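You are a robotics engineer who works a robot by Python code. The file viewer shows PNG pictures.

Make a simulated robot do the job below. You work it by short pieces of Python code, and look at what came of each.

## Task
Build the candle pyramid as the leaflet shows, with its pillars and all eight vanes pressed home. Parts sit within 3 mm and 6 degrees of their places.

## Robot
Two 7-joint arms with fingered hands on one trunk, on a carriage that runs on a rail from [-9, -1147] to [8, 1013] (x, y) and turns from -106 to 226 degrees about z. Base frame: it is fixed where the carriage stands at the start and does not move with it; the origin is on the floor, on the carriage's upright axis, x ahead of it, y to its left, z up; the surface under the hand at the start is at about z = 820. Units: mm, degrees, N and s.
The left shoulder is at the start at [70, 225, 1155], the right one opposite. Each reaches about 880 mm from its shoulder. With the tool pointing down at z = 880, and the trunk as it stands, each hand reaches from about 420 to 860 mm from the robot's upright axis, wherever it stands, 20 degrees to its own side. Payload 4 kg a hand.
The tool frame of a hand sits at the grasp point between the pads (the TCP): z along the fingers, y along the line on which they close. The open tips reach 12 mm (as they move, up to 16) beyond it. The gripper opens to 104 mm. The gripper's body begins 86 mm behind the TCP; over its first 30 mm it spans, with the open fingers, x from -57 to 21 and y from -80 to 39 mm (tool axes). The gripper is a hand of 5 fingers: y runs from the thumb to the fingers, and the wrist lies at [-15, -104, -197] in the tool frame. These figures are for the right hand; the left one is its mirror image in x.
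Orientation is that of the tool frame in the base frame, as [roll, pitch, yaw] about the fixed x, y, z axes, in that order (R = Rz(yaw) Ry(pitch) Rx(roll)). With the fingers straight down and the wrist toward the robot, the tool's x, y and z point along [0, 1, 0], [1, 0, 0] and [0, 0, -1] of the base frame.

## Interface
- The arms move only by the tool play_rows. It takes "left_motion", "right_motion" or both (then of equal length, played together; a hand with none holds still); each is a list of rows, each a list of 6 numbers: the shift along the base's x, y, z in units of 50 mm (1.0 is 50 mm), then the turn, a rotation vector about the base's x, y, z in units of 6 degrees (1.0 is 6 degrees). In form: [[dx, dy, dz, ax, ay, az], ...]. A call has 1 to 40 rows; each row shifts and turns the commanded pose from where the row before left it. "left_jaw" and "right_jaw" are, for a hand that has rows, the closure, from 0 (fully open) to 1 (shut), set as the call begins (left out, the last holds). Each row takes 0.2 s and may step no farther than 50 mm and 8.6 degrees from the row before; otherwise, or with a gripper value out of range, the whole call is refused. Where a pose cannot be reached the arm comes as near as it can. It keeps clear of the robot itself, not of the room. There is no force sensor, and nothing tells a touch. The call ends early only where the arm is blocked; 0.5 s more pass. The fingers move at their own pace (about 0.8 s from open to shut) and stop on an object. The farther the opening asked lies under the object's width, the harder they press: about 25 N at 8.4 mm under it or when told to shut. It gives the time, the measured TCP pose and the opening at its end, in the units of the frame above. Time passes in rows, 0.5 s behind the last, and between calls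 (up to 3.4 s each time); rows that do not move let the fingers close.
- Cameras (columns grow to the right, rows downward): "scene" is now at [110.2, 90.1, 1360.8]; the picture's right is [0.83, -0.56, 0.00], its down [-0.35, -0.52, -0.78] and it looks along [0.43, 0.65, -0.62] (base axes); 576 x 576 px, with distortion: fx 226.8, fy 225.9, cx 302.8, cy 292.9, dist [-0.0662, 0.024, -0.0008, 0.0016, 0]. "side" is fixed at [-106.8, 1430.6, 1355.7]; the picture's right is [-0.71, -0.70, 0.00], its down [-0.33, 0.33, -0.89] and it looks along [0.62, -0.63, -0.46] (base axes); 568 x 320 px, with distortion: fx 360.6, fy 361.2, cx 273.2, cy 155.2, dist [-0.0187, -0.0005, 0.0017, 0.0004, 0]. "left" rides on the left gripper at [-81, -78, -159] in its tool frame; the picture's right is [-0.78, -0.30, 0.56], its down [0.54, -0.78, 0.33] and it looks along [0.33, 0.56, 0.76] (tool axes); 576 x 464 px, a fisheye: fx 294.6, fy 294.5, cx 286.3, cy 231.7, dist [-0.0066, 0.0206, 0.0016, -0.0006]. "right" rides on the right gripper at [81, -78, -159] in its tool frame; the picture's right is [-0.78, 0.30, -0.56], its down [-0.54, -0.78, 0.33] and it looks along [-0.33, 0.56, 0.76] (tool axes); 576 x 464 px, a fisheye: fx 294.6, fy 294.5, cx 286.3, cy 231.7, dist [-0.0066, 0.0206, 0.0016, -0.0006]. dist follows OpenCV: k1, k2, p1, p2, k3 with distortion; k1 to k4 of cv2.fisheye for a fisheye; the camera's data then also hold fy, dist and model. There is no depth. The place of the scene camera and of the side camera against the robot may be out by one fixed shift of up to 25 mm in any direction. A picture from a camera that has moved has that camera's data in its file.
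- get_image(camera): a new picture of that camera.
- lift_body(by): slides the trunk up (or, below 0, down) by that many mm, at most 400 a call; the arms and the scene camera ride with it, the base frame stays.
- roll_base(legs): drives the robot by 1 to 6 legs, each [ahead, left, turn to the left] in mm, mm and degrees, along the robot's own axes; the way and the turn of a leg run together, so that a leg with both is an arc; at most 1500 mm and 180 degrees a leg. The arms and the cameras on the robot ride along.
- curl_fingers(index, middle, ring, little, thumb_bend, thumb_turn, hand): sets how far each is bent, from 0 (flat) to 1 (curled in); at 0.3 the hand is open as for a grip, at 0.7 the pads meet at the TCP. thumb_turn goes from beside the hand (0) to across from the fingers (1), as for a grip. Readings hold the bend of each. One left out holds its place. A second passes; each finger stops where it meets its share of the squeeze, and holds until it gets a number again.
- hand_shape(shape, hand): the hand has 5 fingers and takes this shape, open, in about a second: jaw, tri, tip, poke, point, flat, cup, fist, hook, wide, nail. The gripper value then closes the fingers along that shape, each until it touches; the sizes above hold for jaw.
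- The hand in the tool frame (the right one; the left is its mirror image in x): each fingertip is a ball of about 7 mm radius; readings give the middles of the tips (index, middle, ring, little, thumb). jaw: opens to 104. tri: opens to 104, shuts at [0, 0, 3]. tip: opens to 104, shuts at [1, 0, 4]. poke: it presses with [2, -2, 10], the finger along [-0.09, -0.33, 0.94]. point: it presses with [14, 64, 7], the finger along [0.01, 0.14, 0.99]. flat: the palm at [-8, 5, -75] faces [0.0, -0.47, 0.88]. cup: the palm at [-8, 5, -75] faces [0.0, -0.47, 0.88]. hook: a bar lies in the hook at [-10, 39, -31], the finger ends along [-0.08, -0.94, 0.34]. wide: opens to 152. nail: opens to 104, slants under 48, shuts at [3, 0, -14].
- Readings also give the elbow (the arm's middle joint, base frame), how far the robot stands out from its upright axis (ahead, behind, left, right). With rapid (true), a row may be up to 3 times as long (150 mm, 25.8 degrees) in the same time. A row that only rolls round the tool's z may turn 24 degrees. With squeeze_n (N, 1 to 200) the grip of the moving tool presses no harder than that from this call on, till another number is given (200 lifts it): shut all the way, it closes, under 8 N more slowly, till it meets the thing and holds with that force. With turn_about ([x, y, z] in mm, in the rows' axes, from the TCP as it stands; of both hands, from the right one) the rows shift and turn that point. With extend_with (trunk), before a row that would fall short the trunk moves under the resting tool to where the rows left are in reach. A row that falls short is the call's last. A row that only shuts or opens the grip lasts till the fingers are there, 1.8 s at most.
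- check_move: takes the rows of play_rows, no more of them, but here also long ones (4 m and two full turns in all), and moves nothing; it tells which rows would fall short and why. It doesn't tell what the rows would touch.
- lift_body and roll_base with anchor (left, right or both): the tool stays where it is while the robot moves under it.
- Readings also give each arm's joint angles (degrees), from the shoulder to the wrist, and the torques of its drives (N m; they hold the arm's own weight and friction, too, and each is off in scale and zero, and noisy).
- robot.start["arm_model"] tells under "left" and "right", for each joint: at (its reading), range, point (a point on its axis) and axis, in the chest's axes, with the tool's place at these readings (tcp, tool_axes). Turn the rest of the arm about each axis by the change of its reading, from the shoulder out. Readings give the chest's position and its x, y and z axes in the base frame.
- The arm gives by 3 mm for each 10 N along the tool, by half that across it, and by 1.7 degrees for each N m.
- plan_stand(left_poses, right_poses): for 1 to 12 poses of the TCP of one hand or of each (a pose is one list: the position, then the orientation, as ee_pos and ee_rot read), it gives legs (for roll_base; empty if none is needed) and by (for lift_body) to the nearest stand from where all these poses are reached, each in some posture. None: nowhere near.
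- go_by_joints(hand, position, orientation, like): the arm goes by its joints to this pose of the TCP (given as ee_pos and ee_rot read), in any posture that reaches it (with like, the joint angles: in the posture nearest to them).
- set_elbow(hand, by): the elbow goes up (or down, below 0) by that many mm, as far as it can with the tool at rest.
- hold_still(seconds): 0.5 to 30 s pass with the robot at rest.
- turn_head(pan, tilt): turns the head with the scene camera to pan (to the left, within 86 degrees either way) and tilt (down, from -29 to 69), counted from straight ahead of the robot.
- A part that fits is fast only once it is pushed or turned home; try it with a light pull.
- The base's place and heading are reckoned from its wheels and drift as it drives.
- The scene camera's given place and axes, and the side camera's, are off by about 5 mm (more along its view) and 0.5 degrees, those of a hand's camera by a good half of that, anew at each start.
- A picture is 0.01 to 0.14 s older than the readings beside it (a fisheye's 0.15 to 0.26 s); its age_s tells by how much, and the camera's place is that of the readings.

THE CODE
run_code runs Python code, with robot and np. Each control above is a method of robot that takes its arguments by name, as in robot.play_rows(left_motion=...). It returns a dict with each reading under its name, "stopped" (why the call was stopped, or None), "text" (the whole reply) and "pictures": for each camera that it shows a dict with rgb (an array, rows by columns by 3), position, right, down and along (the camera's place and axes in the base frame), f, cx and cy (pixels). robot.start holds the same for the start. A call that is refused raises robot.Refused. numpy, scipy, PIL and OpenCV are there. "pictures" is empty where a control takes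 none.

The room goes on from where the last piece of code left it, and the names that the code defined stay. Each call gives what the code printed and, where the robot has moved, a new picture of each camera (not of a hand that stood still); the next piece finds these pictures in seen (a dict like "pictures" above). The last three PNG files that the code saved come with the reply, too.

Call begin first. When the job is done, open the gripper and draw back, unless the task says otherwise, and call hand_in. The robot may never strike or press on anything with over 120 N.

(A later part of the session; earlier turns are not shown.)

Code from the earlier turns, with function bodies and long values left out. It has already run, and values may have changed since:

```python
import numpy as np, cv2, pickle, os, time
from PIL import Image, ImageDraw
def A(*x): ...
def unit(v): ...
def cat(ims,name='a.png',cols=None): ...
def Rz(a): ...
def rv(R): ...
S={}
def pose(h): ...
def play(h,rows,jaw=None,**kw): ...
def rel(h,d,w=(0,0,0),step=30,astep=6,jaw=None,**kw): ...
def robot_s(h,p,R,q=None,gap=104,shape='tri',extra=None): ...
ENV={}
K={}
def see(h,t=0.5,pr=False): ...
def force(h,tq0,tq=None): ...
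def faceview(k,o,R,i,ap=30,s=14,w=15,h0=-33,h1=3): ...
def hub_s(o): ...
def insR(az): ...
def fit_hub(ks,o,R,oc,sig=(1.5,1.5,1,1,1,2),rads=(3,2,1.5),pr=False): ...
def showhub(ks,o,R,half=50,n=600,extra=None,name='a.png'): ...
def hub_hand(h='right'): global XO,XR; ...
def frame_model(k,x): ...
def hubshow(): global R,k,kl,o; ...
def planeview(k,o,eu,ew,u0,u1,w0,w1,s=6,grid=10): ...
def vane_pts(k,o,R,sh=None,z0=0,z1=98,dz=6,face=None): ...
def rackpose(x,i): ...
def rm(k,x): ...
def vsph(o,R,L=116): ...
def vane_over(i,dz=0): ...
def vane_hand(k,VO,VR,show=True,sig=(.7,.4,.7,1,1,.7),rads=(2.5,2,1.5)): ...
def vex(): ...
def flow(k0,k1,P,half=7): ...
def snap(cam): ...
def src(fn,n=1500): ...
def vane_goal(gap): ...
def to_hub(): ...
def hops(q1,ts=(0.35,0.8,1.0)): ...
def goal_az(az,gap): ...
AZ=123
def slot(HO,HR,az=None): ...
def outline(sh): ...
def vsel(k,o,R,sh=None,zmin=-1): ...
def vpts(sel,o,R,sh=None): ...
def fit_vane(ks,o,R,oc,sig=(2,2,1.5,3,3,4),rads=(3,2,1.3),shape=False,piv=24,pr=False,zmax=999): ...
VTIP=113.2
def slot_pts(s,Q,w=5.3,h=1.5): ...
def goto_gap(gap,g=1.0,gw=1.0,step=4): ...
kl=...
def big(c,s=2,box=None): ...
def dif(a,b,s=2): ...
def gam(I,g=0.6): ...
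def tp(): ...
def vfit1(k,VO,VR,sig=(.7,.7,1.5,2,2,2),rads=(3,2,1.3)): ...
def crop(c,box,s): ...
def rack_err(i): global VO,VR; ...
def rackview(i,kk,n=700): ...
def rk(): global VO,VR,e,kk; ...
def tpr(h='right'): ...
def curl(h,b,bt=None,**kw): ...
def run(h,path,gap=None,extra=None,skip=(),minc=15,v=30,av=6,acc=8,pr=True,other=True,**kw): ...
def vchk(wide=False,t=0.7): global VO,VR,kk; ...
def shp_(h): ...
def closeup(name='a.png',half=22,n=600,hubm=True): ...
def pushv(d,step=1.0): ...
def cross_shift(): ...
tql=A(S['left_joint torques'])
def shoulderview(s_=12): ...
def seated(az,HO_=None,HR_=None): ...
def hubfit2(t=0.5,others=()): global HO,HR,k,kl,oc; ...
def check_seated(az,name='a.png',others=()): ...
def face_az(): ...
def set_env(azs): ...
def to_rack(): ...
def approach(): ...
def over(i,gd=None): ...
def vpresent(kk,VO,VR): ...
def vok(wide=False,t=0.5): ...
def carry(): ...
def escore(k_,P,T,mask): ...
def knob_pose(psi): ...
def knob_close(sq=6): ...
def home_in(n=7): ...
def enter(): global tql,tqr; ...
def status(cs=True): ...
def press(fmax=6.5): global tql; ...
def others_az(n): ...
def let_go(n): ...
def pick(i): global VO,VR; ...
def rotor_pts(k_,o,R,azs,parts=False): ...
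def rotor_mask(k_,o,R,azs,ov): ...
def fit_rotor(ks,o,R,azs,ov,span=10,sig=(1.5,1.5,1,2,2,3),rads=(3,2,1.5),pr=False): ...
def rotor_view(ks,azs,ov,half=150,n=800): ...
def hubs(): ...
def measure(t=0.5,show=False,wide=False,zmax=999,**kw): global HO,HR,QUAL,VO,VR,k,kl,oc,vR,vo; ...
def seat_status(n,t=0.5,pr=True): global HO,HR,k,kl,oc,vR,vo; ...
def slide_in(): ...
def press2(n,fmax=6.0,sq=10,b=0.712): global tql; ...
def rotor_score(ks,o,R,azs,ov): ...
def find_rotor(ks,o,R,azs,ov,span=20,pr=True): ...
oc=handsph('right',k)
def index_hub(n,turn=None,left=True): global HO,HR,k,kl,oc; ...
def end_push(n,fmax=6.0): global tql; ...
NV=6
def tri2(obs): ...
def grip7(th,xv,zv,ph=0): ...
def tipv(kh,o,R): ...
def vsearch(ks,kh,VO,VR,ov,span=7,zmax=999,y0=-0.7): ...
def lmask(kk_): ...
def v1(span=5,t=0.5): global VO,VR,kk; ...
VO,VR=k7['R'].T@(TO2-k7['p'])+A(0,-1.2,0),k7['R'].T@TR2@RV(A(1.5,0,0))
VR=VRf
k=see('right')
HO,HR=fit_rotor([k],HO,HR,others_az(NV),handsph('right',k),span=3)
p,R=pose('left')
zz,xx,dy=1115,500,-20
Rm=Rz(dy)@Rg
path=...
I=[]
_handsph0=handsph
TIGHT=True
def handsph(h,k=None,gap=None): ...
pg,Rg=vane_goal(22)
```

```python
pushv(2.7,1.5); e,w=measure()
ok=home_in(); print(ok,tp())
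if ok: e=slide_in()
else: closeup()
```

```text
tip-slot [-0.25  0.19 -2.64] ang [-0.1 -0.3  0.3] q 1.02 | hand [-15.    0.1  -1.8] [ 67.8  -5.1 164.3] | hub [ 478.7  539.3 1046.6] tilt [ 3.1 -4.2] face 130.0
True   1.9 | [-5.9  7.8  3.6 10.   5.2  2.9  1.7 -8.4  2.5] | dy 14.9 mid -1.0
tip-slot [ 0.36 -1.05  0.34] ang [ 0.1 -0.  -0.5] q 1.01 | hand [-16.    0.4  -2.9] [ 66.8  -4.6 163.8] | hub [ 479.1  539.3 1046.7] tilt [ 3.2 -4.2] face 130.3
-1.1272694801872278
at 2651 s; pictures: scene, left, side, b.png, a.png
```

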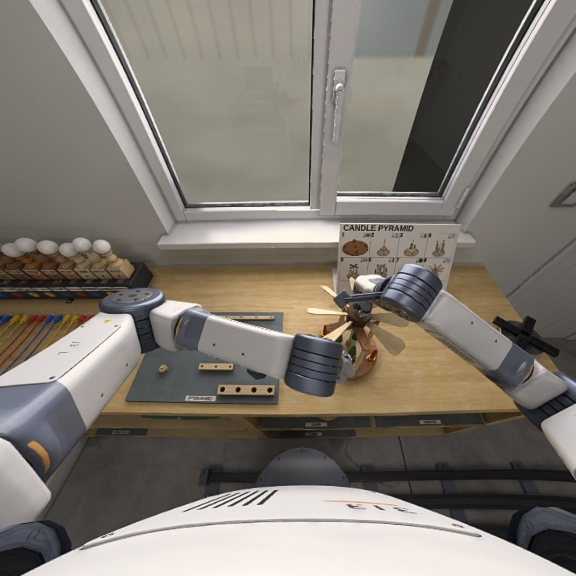

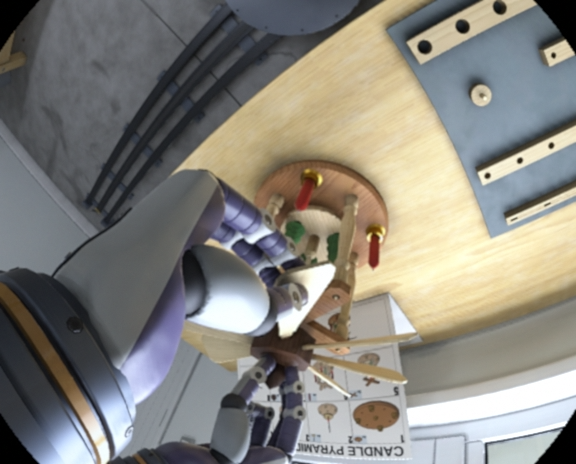

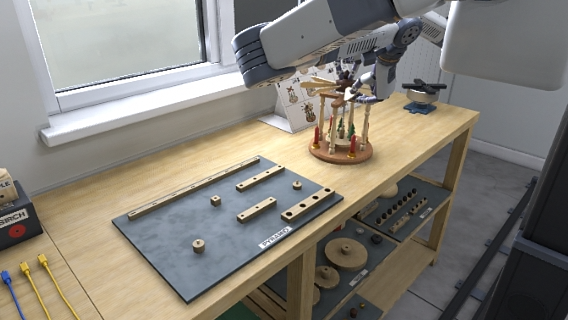

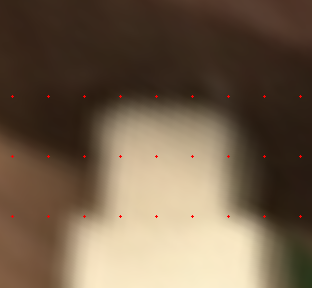

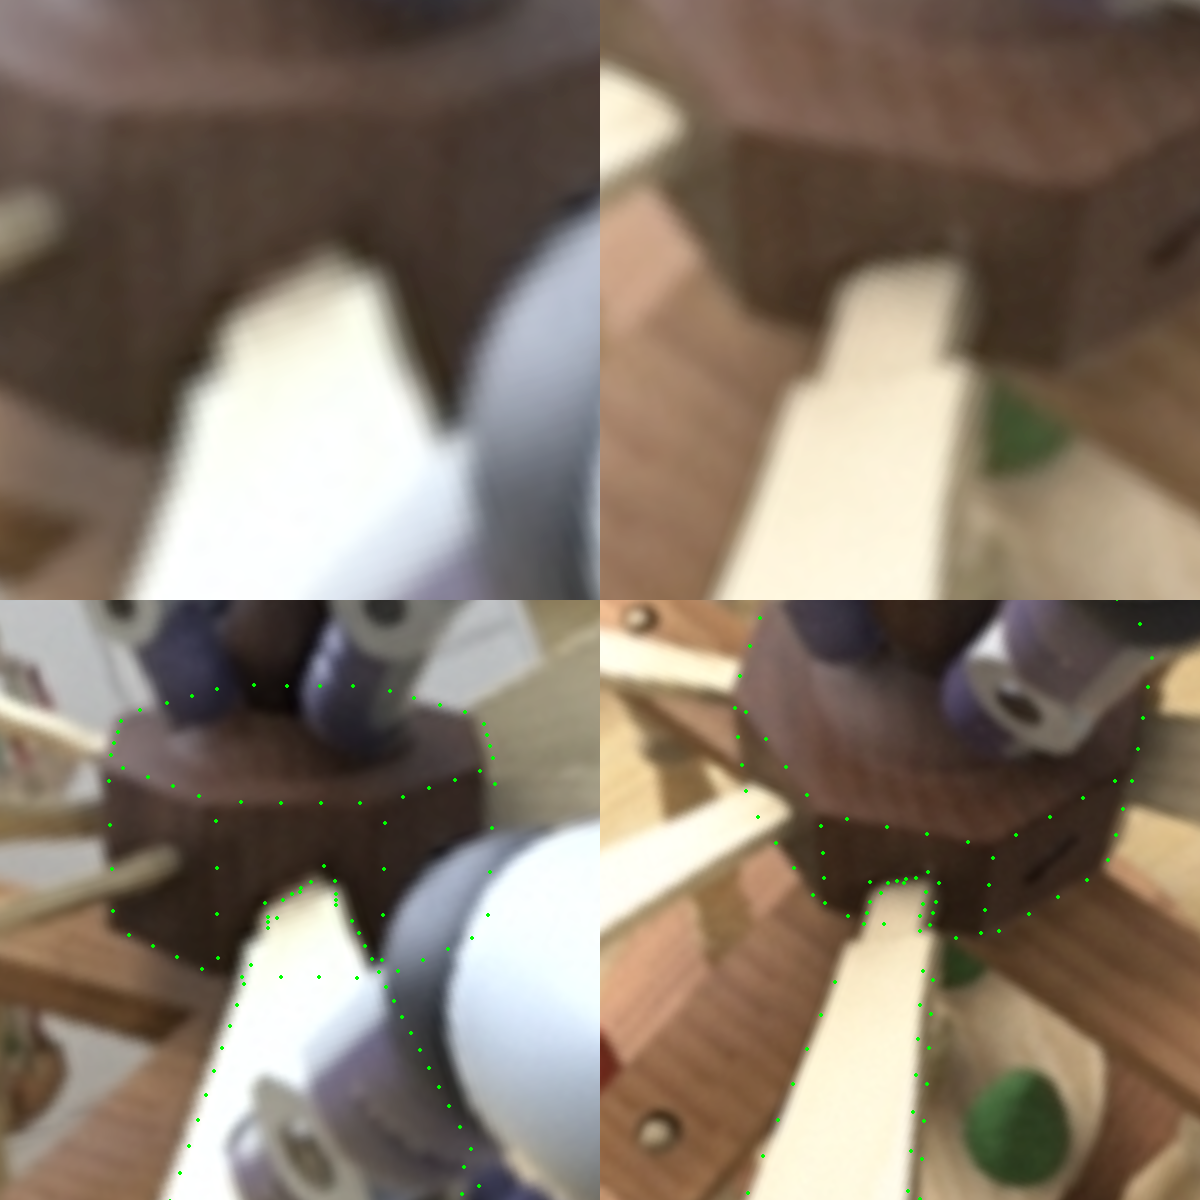

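```python
def creep(n=14,bias=(0.1,0.15)):
    global tql
    s,Q=slot(HO,HR); e=Q.T@(vo+vR[:,2]*VTIP-s); z0=VO.copy()
    for it in range(n):
        if e[2]>2.2: return True
        s,Q=slot(HO,HR); dl=A(bias)-e[:2]; good=abs(dl[0])<0.7 and abs(dl[1])<0.55
        if (VO-z0)@VR[:,2]<-1.2 and e[2]>-1: print('blocked'); return False
        dz=1.2 if good else (0.8 if e[2]<-2.2 else (0 if e[2]<-0.7 or e[2]>1.0 else -0.7))
        if e[2]>1.0: dz=1.2
        rel('left',Q@A(dl[0]*0.5,dl[1]*0.5,dz),step=1.5); e,w=measure(zmax=999 if e[2]<-0.5 else 106)
    return False
s,Q=slot(HO,HR); rel('left',-Q[:,2]*3.5+Q[:,1]*0.5,step=1.5); measure()
print(creep()); cat([shoulderview()],'b.png'); closeup()
```

```text
tip-slot [ 0.64 -1.02 -0.73] ang [ 0.4  0.3 -0.5] q 1.00 | hand [-15.6   0.   -2.6] [ 67.   -3.8 164.1] | hub [ 478.9  539.4 1046.7] tilt [ 3.1 -4.2] face 129.9
tip-slot [-0.16  0.11 -1.18] ang [ 0.5  0.2 -0.4] q 1.02 | hand [-15.4   0.   -2.9] [ 67.   -3.9 164.2] | hub [ 478.6  539.5 1046.9] tilt [ 3.1 -4.3] face 130.0
tip-slot [ 1.15 -0.51 -0.88] ang [ 0.4  0.2 -0.3] q 1.01 | hand [-15.6   0.1  -2.4] [ 67.1  -4.  164.2] | hub [ 478.8  539.3 1046.6] tilt [ 3.1 -4.3] face 130.0
tip-slot [ 0.62 -0.78 -0.2 ] ang [ 0.4  0.1 -0.4] q 1.02 | hand [-15.5   0.   -2.7] [ 67.   -3.9 164.2] | hub [ 478.7  539.4 1046.7] tilt [ 3.1 -4.3] face 130.1
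tip-slot [-0.04  0.19 -0.24] ang [ 0.3  0.3 -0.4] q 1.02 | hand [-15.4  -0.   -3. ] [ 66.8  -4.  164.1] | hub [ 478.7  539.4 1046.7] tilt [ 3.1 -4.2] face 130.0
tip-slot [-0.71  0.73  0.55] ang [ 0.2  0.1 -0.5] q 1.02 | hand [-15.5   0.   -2.7] [ 67.1  -4.2 163.9] | hub [ 478.7  539.3 1046.7] tilt [ 3.1 -4.2] face 130.0
tip-slot [-0.64  0.65  0.59] ang [ 0.2  0.1 -0.3] q 1.01 | hand [-15.4   0.1  -2.5] [ 67.2  -4.4 164. ] | hub [ 478.8  539.4 1046.6] tilt [ 3.1 -4.1] face 130.0
tip-slot [ 0.64  0.2  -0.32] ang [ 0.2  0.3 -0.6] q 1.02 | hand [-15.1   0.3  -2.4] [ 66.8  -4.3 164. ] | hub [ 478.7  539.3 1046.7] tilt [ 3.  -4.2] face 130.0
tip-slot [ 1.29 -0.51  0.1 ] ang [ 0.5  1.2 -0.7] q 1.02 | hand [-15.    0.2  -2.8] [ 65.7  -3.7 164.3] | hub [ 478.7  539.3 1046.7] tilt [ 3.  -4.1] face 130.0
tip-slot [-0.31 -0.21  0.25] ang [ 0.4  0.2 -0.6] q 1.02 | hand [-15.3   0.1  -2.6] [ 67.1  -4.1 163.9] | hub [ 478.7  539.4 1046.7] tilt [ 3.  -4.1] face 130.0
tip-slot [-0.45  0.18  0.38] ang [ 0.1 -0.3 -0.3] q 1.03 | hand [-16.    0.   -2.9] [ 67.4  -4.6 163.9] | hub [ 479.   539.4 1046.9] tilt [ 3.2 -4.2] face 130.2
tip-slot [-0.74  0.54  0.1 ] ang [ 0.2 -0.2 -0.6] q 1.02 | hand [-16.2  -0.   -3.2] [ 67.2  -4.3 163.6] | hub [ 479.1  539.3 1046.7] tilt [ 3.2 -4.1] face 130.3
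tip-slot [-0.14 -0.01  0.1 ] ang [ 0.1 -0.3 -0.5] q 1.01 | hand [-16.1   0.1  -2.8] [ 67.4  -4.3 163.7] | hub [ 479.1  539.2 1046.8] tilt [ 3.2 -4.3] face 130.1
tip-slot [ 0.3  -0.22  0.01] ang [ 0.3  0.1 -0.4] q 1.01 | hand [-15.9   0.1  -3.1] [ 66.9  -4.1 164. ] | hub [ 479.3  539.2 1046.7] tilt [ 3.2 -4.2] face 130.2
tip-slot [-0.62  0.49  0.23] ang [ 0.1 -0.3 -0.8] q 1.02 | hand [-17.5   0.2  -4.3] [ 67.5  -4.2 163.5] | hub [ 478.8  539.4 1046.6] tilt [ 3.1 -4.2] face 130.0
False
at 2666 s; pictures: scene, side, b.png, a.png
```

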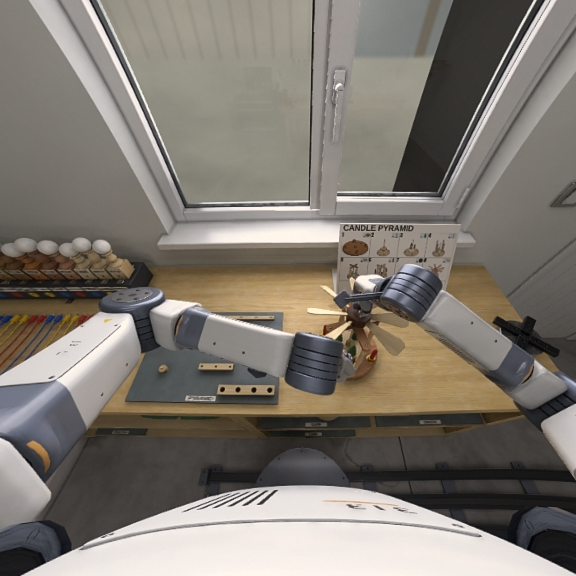

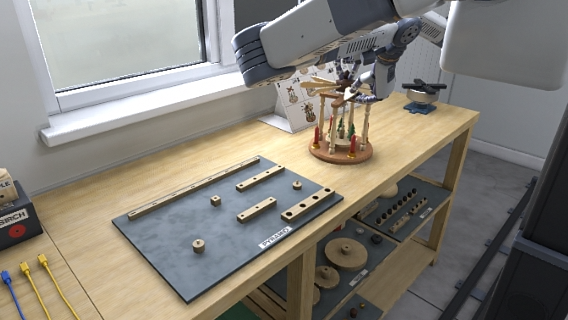

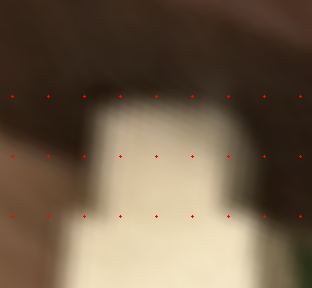

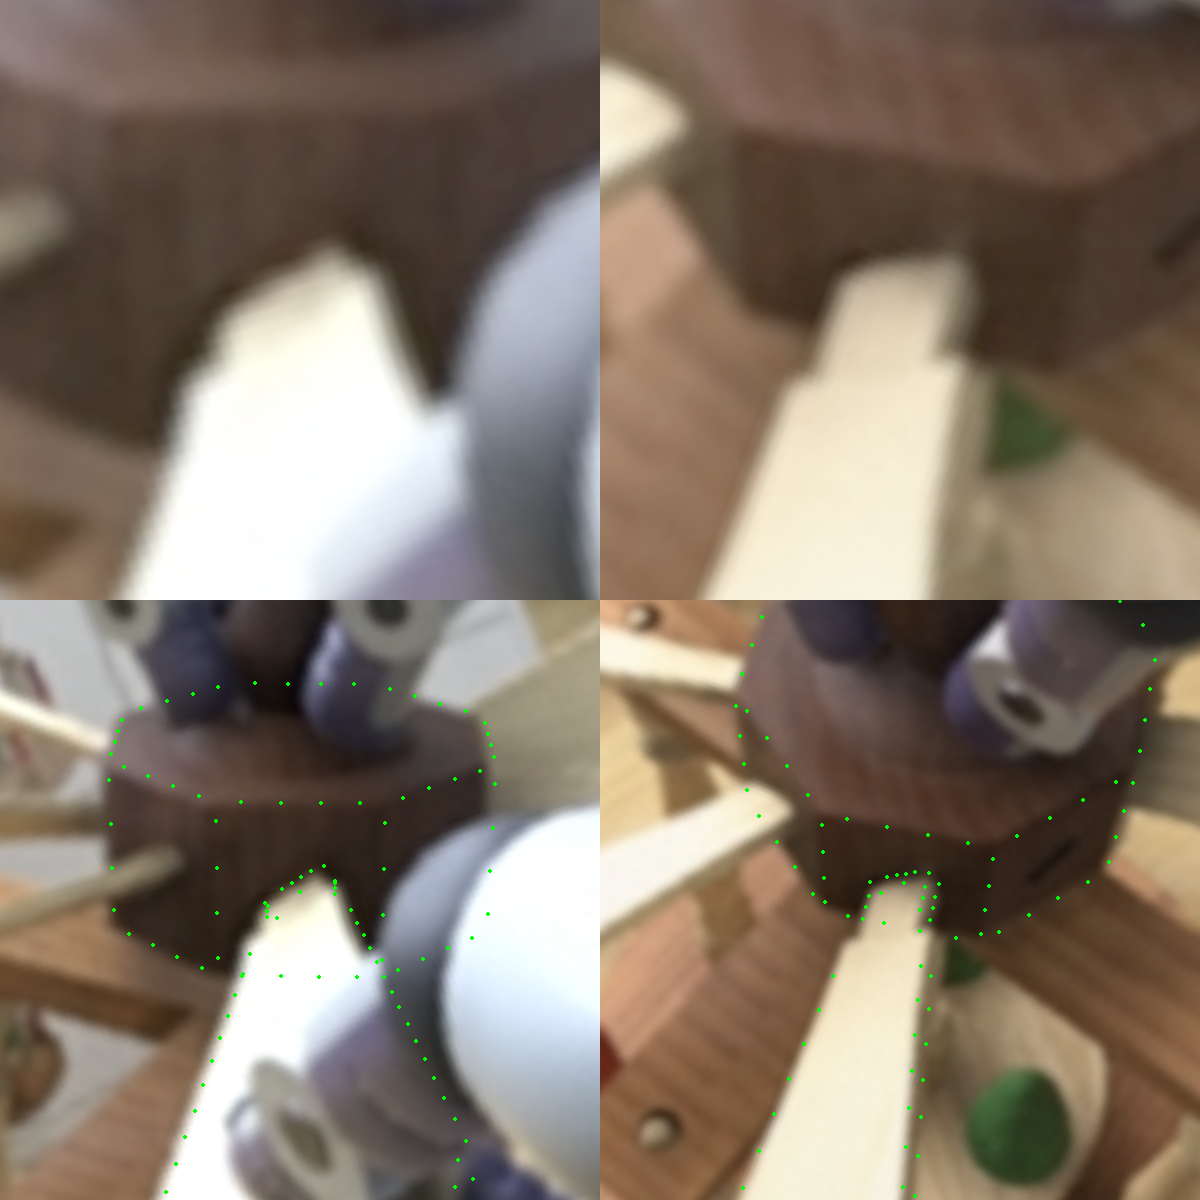

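```python
src('planeview')
klT,kT,HOT,HRT=kl,k,HO.copy(),HR.copy()
pushv(-16,2); measure(); print(tp())
def faceview(kk_,o,R,s_=24):
    o1,R1=fit_hub([kk_],o,R,np.vstack([handsph('right',k),vsph(vo,vR,114)+A(0,0,0,8)]),sig=(.7,.7,.7,.1,.1,.1),rads=(2,1.5))
    s,Q=slot(o1,R1); print(np.round(slot(o,R)[1].T@(s-slot(o,R)[0]),2))
    I=planeview(kk_,s,-Q[:,0],Q[:,1],-14,14,-9,9,s_,0); I=gam(I,0.7); D=ImageDraw.Draw(I)
    D.rectangle([(14-5.1)*s_,(9-1.35)*s_,(14+5.1)*s_,(9+1.35)*s_],outline=(0,255,0))
    return I
cat([faceview(kl,HO,HR),faceview(k,HO,HR),faceview(klT,HOT,HRT),faceview(kT,HOT,HRT)],'a.png',2)
```

```text
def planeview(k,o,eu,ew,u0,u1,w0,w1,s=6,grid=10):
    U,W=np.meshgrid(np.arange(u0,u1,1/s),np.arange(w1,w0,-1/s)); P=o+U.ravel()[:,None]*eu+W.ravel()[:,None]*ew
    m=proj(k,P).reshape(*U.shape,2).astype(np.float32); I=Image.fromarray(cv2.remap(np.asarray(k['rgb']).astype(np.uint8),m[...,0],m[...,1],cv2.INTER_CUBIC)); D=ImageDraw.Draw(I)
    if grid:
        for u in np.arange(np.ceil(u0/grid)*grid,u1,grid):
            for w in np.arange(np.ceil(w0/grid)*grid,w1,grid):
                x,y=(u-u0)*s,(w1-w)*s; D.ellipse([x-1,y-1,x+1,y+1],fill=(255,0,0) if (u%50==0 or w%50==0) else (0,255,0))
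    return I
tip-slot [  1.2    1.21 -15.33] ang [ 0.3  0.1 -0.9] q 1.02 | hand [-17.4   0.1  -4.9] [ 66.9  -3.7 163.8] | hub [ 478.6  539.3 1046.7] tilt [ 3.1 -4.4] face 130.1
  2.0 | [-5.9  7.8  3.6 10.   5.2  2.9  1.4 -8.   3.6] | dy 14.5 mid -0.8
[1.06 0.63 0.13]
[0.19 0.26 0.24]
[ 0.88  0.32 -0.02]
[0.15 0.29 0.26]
at 2668 s; pictures: scene, left, side, a.png
```

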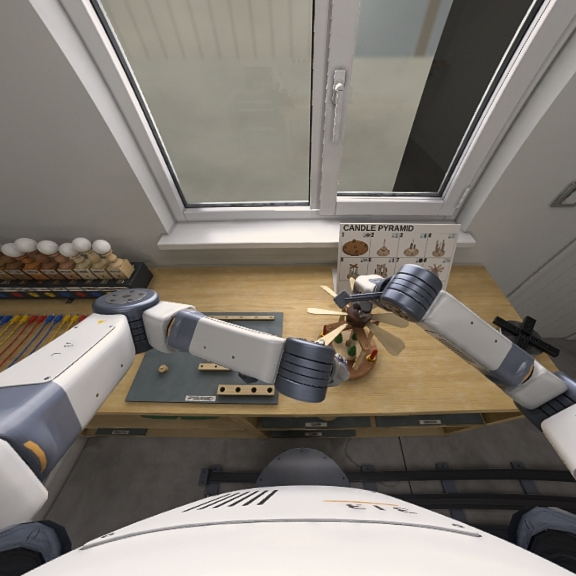

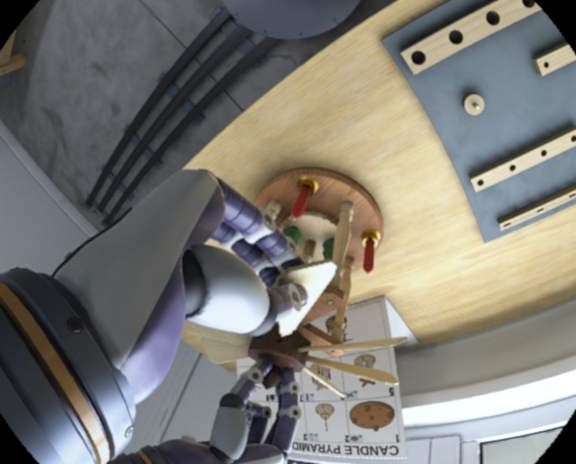

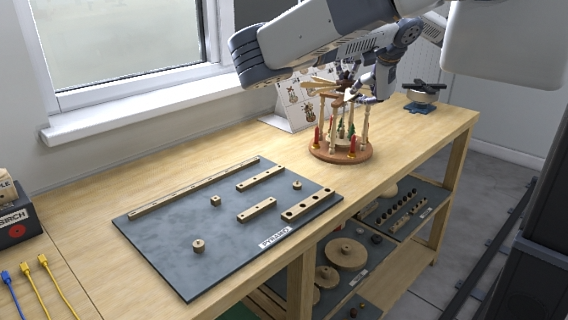

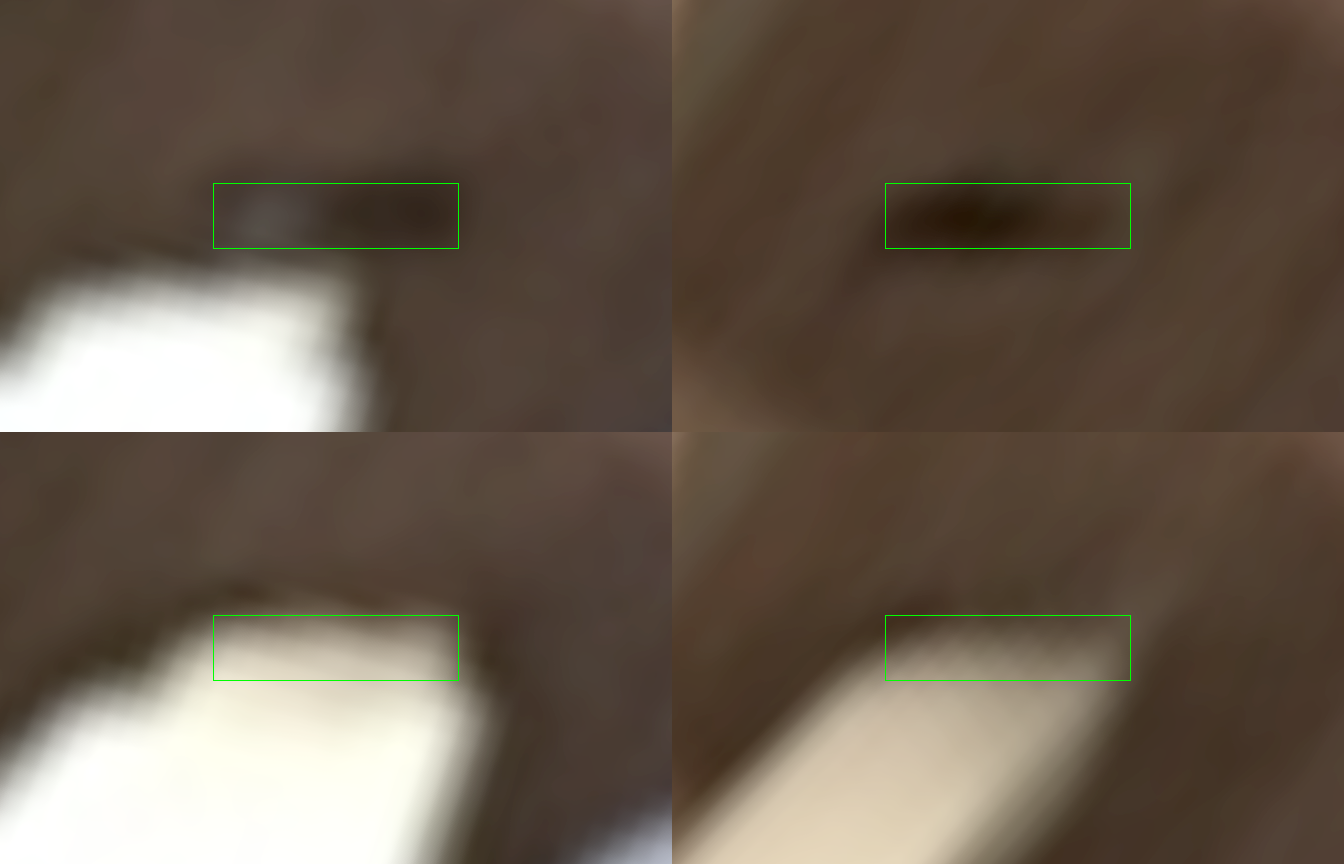

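```python
def shifted(kk_,d):
    c=dict(kk_); c['position']=A(kk_['position'])-d; c['p']=kk_['p']-d; return c
def measure(t=0.5,show=False,wide=False,zmax=999,**kw):
    global kl,k,HO,HR,VO,VR,vo,vR,oc,QUAL,DL
    kl=see('left',t); k=see('right',0)
    oc=np.vstack([handsph('right',k),handsph('left',kl)])
    vs=vsph(kl['p']+kl['R']@VO,kl['R']@VR,min(114,zmax))+A(0,0,0,1.5)
    HO,HR=fit_rotor([k,kl],HO,HR,others_az(NV),np.vstack([oc,vs]),span=3,sig=(1.5,1.5,1,1.5,1.5,2))
    ds=[fit_hub([kk_],HO,HR,np.vstack([oc,vs]+[vsph(*seated(a),104) for a in others_az(NV)]),sig=(.7,.7,.7,.1,.1,.1),rads=(2,1.5))[0]-HO for kk_ in (kl,k)]
    kl,k=shifted(kl,ds[0]),shifted(k,ds[1]); DL=ds[0]
    ov=np.vstack([oc]+[ENV[n] for n in ENV if n.startswith('V')])
    if wide: VO,VR,QUAL=vsearch([kl,k],kl,VO,VR,ov,span=8,zmax=zmax)
    vo,vR=fit_vane([kl,k],kl['p']+kl['R']@VO,kl['R']@VR,ov,sig=(.7,.5,1.5,.7,.7,2),rads=(3,2,1.5,1.3),zmax=zmax)
    VO=kl['R'].T@(vo-kl['p']); VR=kl['R'].T@vR
    s,Q=slot(HO,HR); e=Q.T@(vo+vR[:,2]*VTIP-s); w=rv(Q.T@vR)
    print('tip-slot',np.round(e,2),'ang',np.round(w,1),'| tip in hand',np.round(VO+VR[:,2]*VTIP,1),'| dl',np.round(Q.T@ds[0],1),np.round(Q.T@ds[1],1))
    return e,w
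def fv(kk_,s_=24):
    s,Q=slot(HO,HR); I=planeview(kk_,s,-Q[:,0],Q[:,1],-14,14,-12,6,s_,0); I=gam(I,0.8); D=ImageDraw.Draw(I)
    D.rectangle([(14-5.1)*s_,(6-1.35)*s_,(14+5.1)*s_,(6+1.35)*s_],outline=(0,255,0))
    # where the tang's top corners should appear at this gap if it were centred
    g=Q[:,2]@(vo+vR[:,2]*VTIP-s); c=kk_['position']
    for x in (-5.1,5.1):
        for dz in (0,-4,-8):
            P=s+Q@A(x,1.35,g+dz); t=((s-c)@Q[:,2])/((P-c)@Q[:,2]); X=(c+(P-c)*t-s)@Q; u,w=(14-X[0])*s_,(6-X[1])*s_; D.ellipse([u-3,w-3,u+3,w+3],fill=(255,0,0))
    return I
measure(0); measure(); goto_gap(7,0.8,0.7); measure(); goto_gap(3.5,0.5,0,step=2); measure(); measure()
cat([fv(kl),fv(k)],'a.png')
```

```text
tip-slot [  1.03   0.86 -15.63] ang [ 0.4  0.  -0.7] | tip in hand [60.7 -6.7 76. ] | dl [ 1.   0.5 -0. ] [0.2 0.3 0.4]
tip-slot [  0.86   1.   -15.63] ang [ 0.5  0.  -0.5] | tip in hand [60.8 -6.7 76.1] | dl [ 0.9  0.4 -0.1] [0.2 0.3 0.4]
tip-slot [-0.57 -1.18 -6.96] ang [ 0.5  0.1 -0.4] | tip in hand [60.9 -6.6 76.3] | dl [ 0.9  0.4 -0.1] [0.1 0.3 0.3]
tip-slot [-0.13 -0.77 -3.83] ang [ 0.5  0.1 -0.4] | tip in hand [60.7 -6.5 76.1] | dl [ 0.9  0.4 -0.1] [0.2 0.3 0.2]
tip-slot [-0.26 -0.82 -3.94] ang [ 0.5  0.1 -0.3] | tip in hand [60.7 -6.5 76.1] | dl [ 0.9  0.3 -0.1] [0.2 0.3 0.3]
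at 2672 s; pictures: scene, left, side, a.png
```

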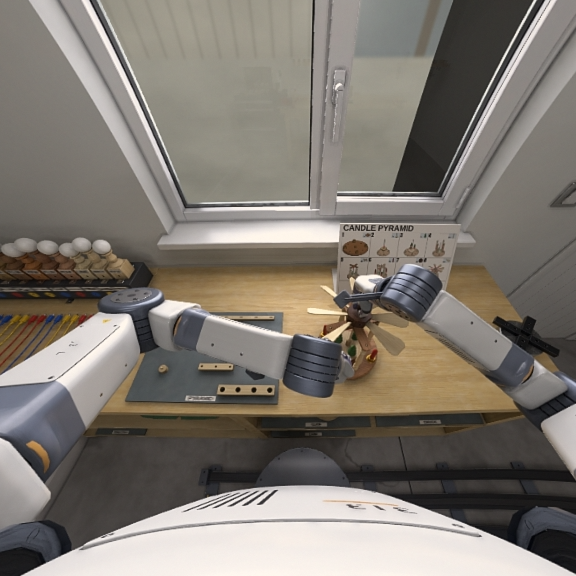

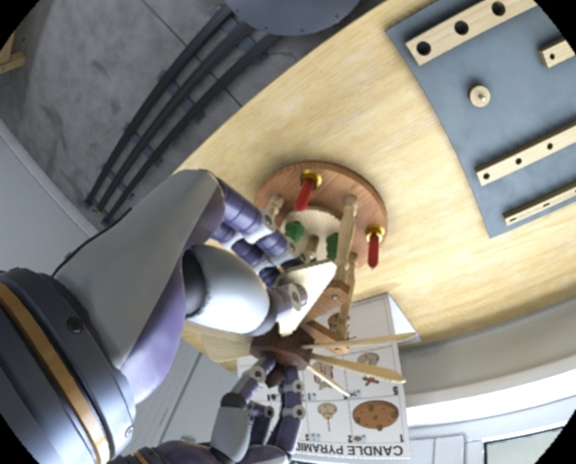

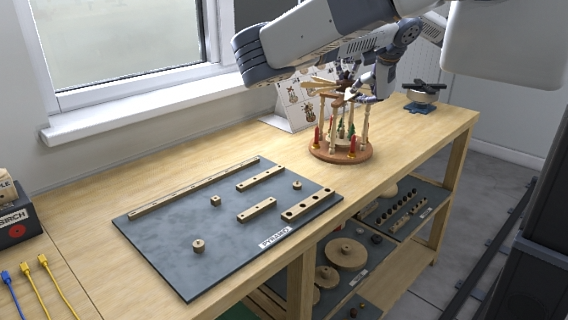

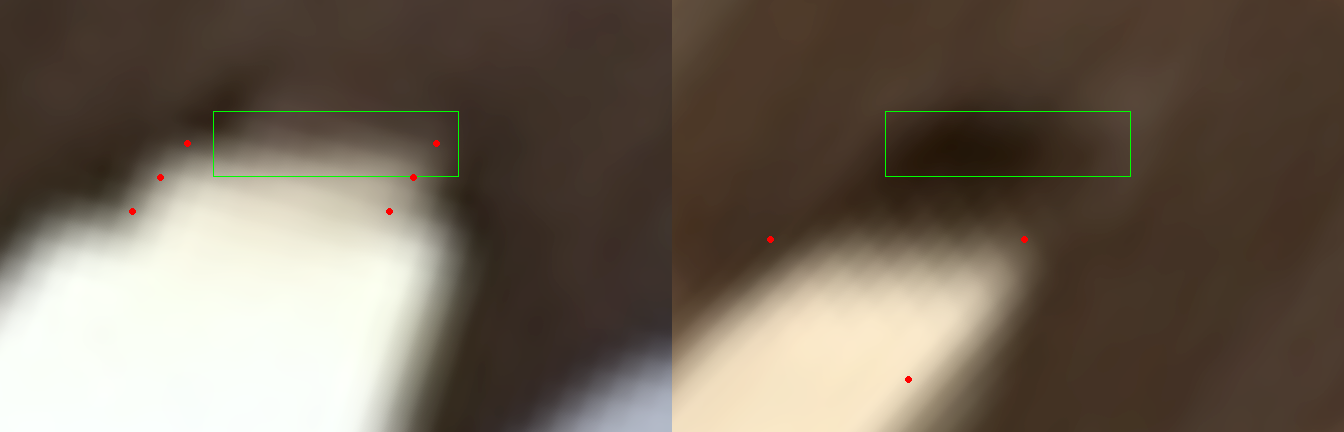

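```python
def creep(n=10,bias=(0.1,0.2)):
    s,Q=slot(HO,HR); e=Q.T@(vo+vR[:,2]*VTIP-s); z0=VO.copy()
    for it in range(n):
        if e[2]>2.0: return True
        s,Q=slot(HO,HR); dl=A(bias)-e[:2]; good=abs(dl[0])<0.55 and abs(dl[1])<0.45
        if (VO-z0)@VR[:,2]<-1.2 and e[2]>-1: print('blocked'); return False
        dz=1.3 if (good or e[2]>0.8) else (0.6 if e[2]<-1.8 else 0.1)
        rel('left',Q@A(dl[0]*0.6,dl[1]*0.6,dz),step=1.5); e,w=measure(zmax=999 if e[2]<-0.5 else 106)
    return e[2]>2
print(creep()); cat([fv(kl),fv(k),shoulderview()],'a.png',2)
```

```text
tip-slot [-0.34 -0.53 -2.75] ang [ 0.6  0.1 -0.3] | tip in hand [60.8 -6.6 76.1] | dl [ 1.   0.4 -0.2] [0.1 0.3 0.3]
tip-slot [ 1.26  1.06 -2.13] ang [ 0.2  0.5 -0.5] | tip in hand [60.6 -6.8 75.7] | dl [ 0.9  0.3 -0.1] [0.2 0.3 0.2]
tip-slot [-0.1   0.67 -1.81] ang [ 0.3  0.6 -0.2] | tip in hand [60.7 -6.8 75.8] | dl [ 0.7  0.2 -0.1] [0.1 0.3 0.2]
tip-slot [-0.02  0.75 -1.8 ] ang [ 0.3  0.6 -0.2] | tip in hand [60.5 -6.9 75.5] | dl [ 0.7  0.3 -0.1] [0.1 0.3 0.3]
tip-slot [ 0.34  0.13 -0.65] ang [ 0.4  0.5 -0.1] | tip in hand [60.6 -6.9 75.4] | dl [ 0.7  0.4 -0. ] [0.1 0.3 0.2]
tip-slot [0.47 0.09 0.77] ang [ 0.3  0.7 -0.2] | tip in hand [60.6 -6.7 76.1] | dl [ 0.8  0.2 -0.1] [0.1 0.3 0.2]
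tip-slot [-0.74  1.58  2.23] ang [-0.3  0.2 -0.9] | tip in hand [61.4 -8.  75.3] | dl [ 0.9  0.3 -0.1] [0.1 0.3 0.3]
True
at 2679 s; pictures: scene, left, side, a.png
```

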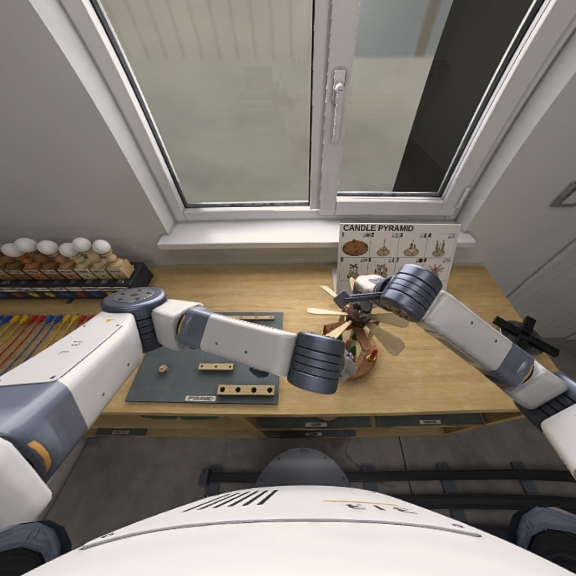

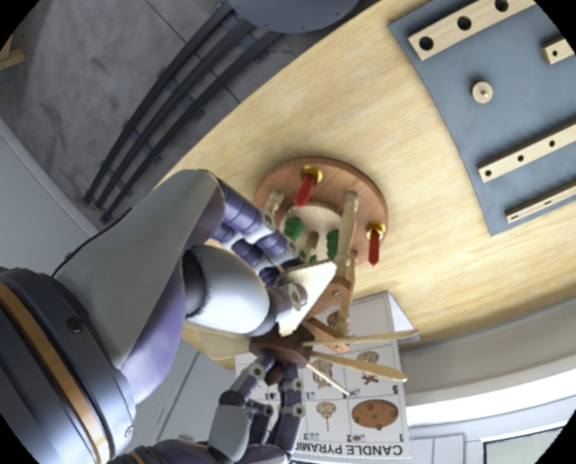

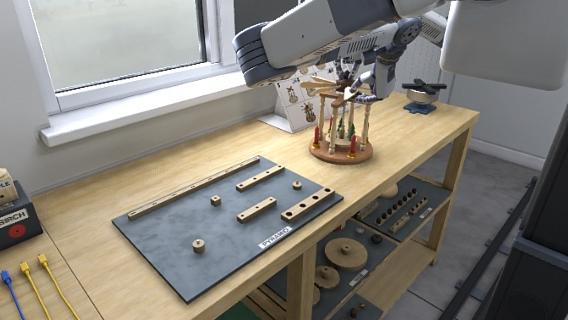

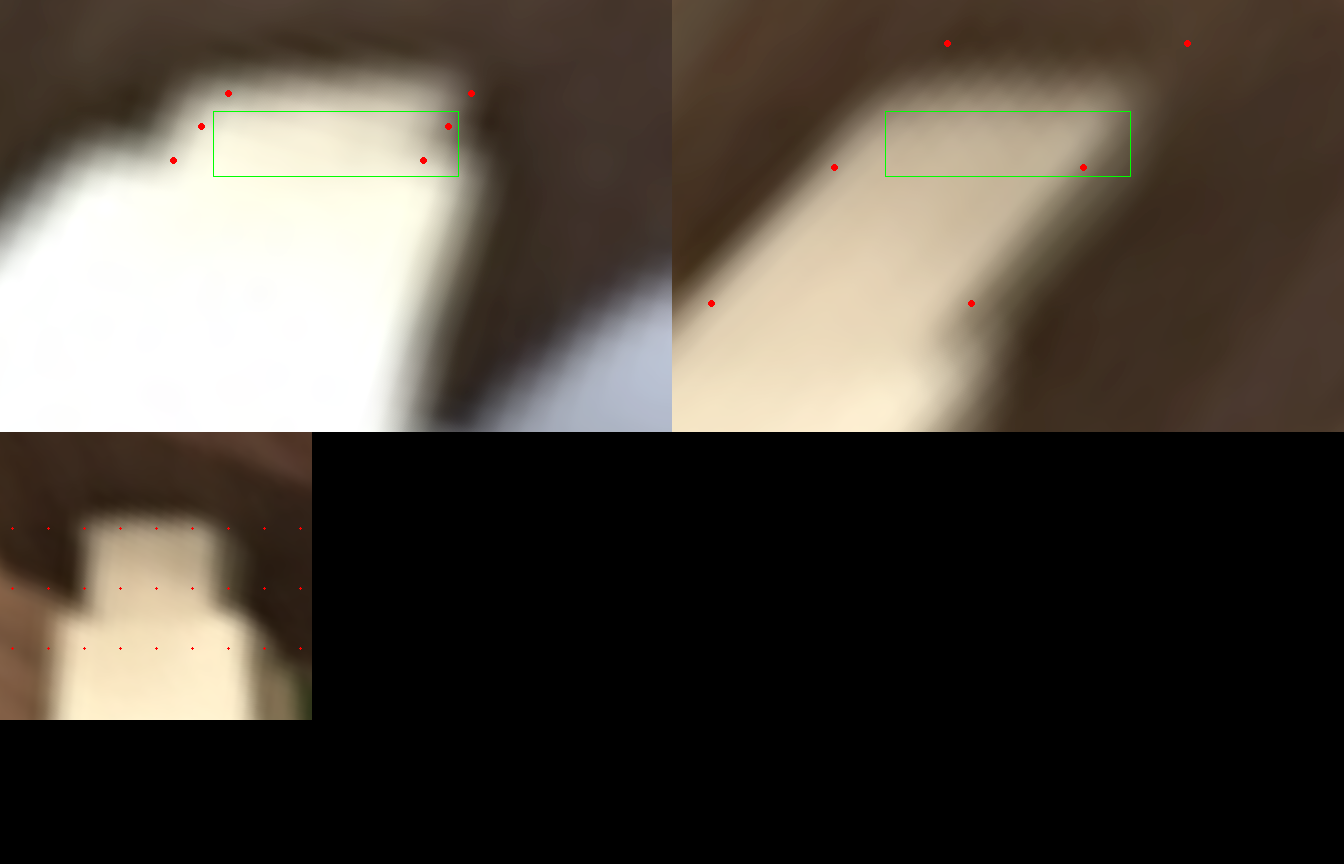

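```python
tql=A(S['left_joint torques'])
pushv(3,1.5); measure(zmax=104); I=[shoulderview()]
pushv(3.3,1.5); measure(zmax=100); I.append(shoulderview()); print(tp(),force('left',tql)@slot(HO,HR)[1]); cat(I,'a.png')
```

```text
tip-slot [-1.5   2.19  4.94] ang [-0.5  0.1 -0.9] | tip in hand [61.6 -8.4 75.1] | dl [ 0.9  0.1 -0.2] [-0.   0.3  0.3]
tip-slot [-1.91  2.43  7.87] ang [-0.6  0.  -1. ] | tip in hand [61.7 -8.7 75.1] | dl [ 0.7  0.3 -0.1] [-0.   0.3  0.3]
  2.0 | [-5.9  7.8  3.6 10.   5.2  2.9  1.4 -8.   3.6] | dy 14.5 mid -0.8 [ 0.53 -0.11  0.6 ]
at 2682 s; pictures: scene, left, side, a.png
```

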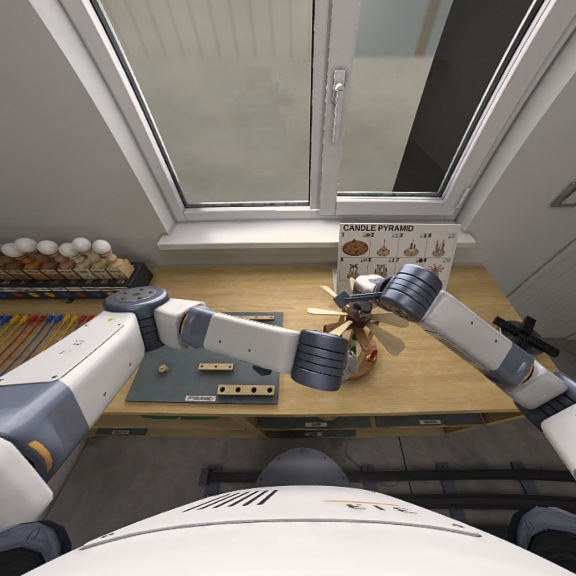

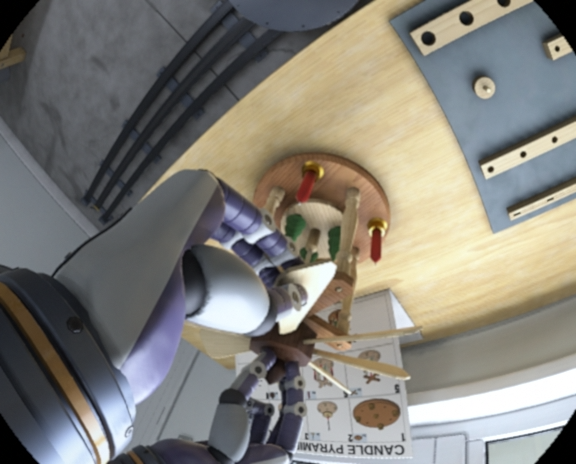

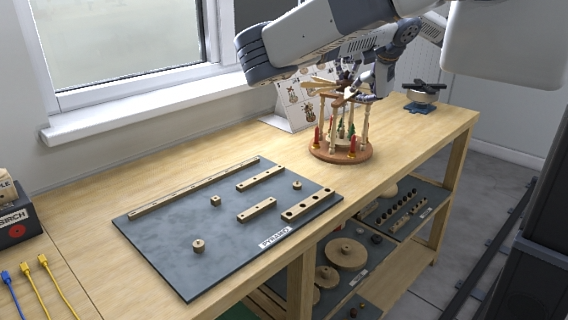

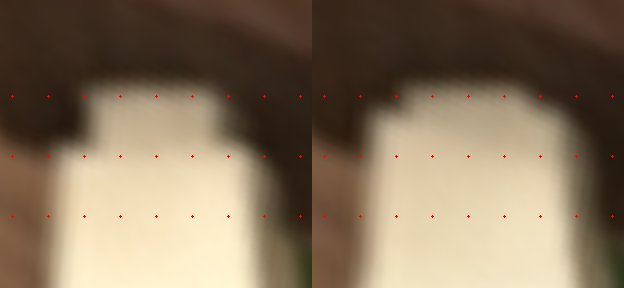

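```python
print(press2(NV,sq=9))
```

```text
shoulder [-0.2  0.2 -0.8] ang [ 1.1 -0.8  1. ] in hand z -4.7 F -0.3 | hub [ 477.9  539.3 1046.4] tilt [ 3.2 -3.9] face 130.9
  0.0 | [-5.9  7.8  3.6 10.7  5.3  2.3 -0.2 -7.1  2.5] | dy 13.6 mid -0.3
shoulder [0.1 0.4 0.7] ang [0.5 0.3 0.6] in hand z -4.6 F 0.1 | hub [ 477.6  539.1 1046.3] tilt [ 2.6 -4. ] face 130.1
shoulder [0.2 0.4 0.8] ang [0.5 0.3 0.4] in hand z -4.9 F 2.3 | hub [ 477.7  539.1 1046.2] tilt [ 2.6 -4. ] face 130.3
shoulder [0.2 0.4 0.7] ang [ 0.1 -0.1  1. ] in hand z -5.4 F 2.5 | hub [ 477.8  539.2 1046.5] tilt [ 2.7 -4.1] face 130.0
shoulder [0.1 0.5 0.7] ang [0.4 0.1 0.6] in hand z -6.4 F 5.0 | hub [ 478.2  539.  1046.3] tilt [ 2.7 -4. ] face 130.2
shoulder [0.2 0.4 0.7] ang [0.6 0.4 0.4] in hand z -9.3 F 1.6 | hub [ 477.9  539.  1046.1] tilt [ 2.6 -3.9] face 130.3
shoulder [0.2 0.4 0.7] ang [0.6 0.5 0.5] in hand z -9.1 F 3.4 | hub [ 478.1  539.1 1046.2] tilt [ 2.6 -3.6] face 130.5
shoulder [0.1 0.4 0.4] ang [0.7 0.6 0.9] in hand z -12.0 F 0.5 | hub [ 477.8  539.  1046.2] tilt [ 2.7 -4.1] face 130.0
unload   0.0 | [-6.   4.3  3.8 11.3  5.8  1.8  0.7 -6.7  2.2] | dy 11.8 mid -0.8
shoulder [0.2 0.5 0.6] ang [0.5 0.3 0.3] in hand z -8.7 F -1.4 | hub [ 477.3  539.5 1046.4] tilt [ 2.5 -4.2] face 129.1
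shoulder [0.3 0.5 0.8] ang [0.3 0.  0.5] in hand z -7.5 F -1.0 | hub [ 477.   539.7 1046.5] tilt [ 2.5 -4.3] face 129.2
shoulder [0.4 0.5 0.8] ang [0.2 0.1 0.1] in hand z -7.4 F -1.6 | hub [ 476.8  540.  1046.7] tilt [ 2.6 -4.2] face 129.1
shoulder [0.3 0.4 0.6] ang [-0.4 -0.4  1. ] in hand z -5.6 F 0.1 | hub [ 477.   539.6 1046.7] tilt [ 2.6 -4.2] face 128.7
shoulder [0.2 0.5 0.7] ang [ 0.2 -0.1  0.5] in hand z -3.2 F -0.3 | hub [ 478.3  539.5 1046.7] tilt [ 3.  -4.1] face 128.9
max push 5.0, pull -0.3, off 0.7   0.0 | [-6.1  3.1  3.5 11.5  5.9  3.3  0.8 -5.5  3.2] | dy 10.0 mid -0.5
True
at 2702 s; pictures: scene, side, b.png
```

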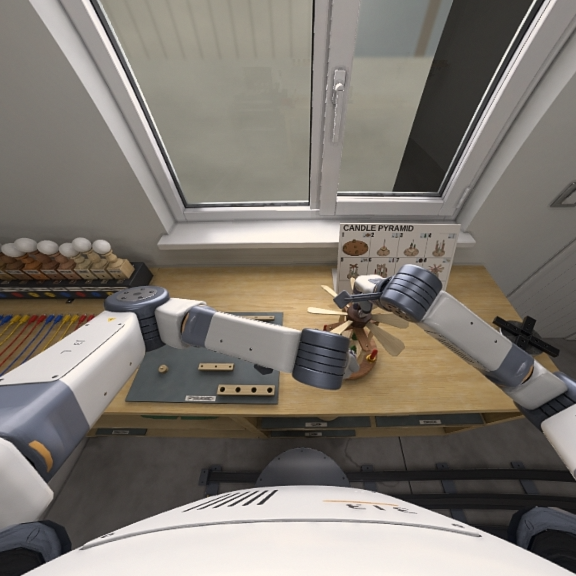

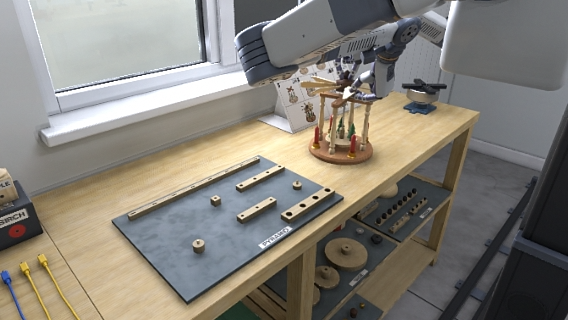

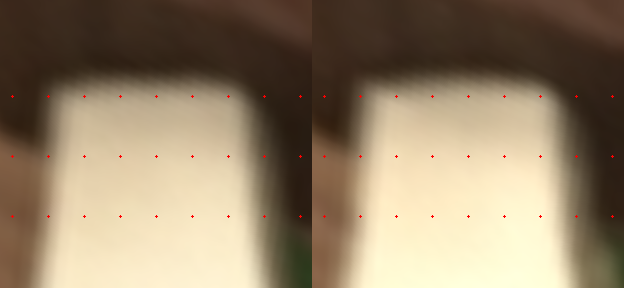

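```python
play('left',[[0]*6],None,squeeze_n=3); curl('left',0.64); print(tp())
p,R=pose('left'); s,Q=slot(HO,HR); d=R[:,2]-Q[:,1]*(R[:,2]@Q[:,1]); d=unit(d)
run('left',[(p-d*40,R)],minc=5,v=8,acc=3)
r=seat_status(NV); r=seat_status(NV)
cat(rotor_view([kl,k],others_az(NV)+[AZ],oc),'a.png')
```

```text
6.9 | [ -5.9   5.6   1.2  10.7   7.9   3.2  -0.8 -13.9   2.5] | dy 20.6 mid -3.6
[ 362.  629. 1067.] q [ 61.   9. -93. 128.  35. -96. -64.] mg 16  elb [ 370.  961. 1202.] | wrist-other.cam 32; fore-other.cam 43; cam-other.cam 64
shoulder [0.4 0.3 0.2] ang [-0.8 -0.1 -1.6] in hand z 36.3 F 0.8 | hub [ 477.9  539.5 1046.5] tilt [ 3.2 -4. ] face 128.8
shoulder [-0.2  0.1  0.5] ang [-0.4  0.1  0.3] in hand z 35.4 F 0.7 | hub [ 477.6  539.6 1046.6] tilt [ 3.1 -4. ] face 129.0
at 2707 s; pictures: scene, left, side, a.png
```

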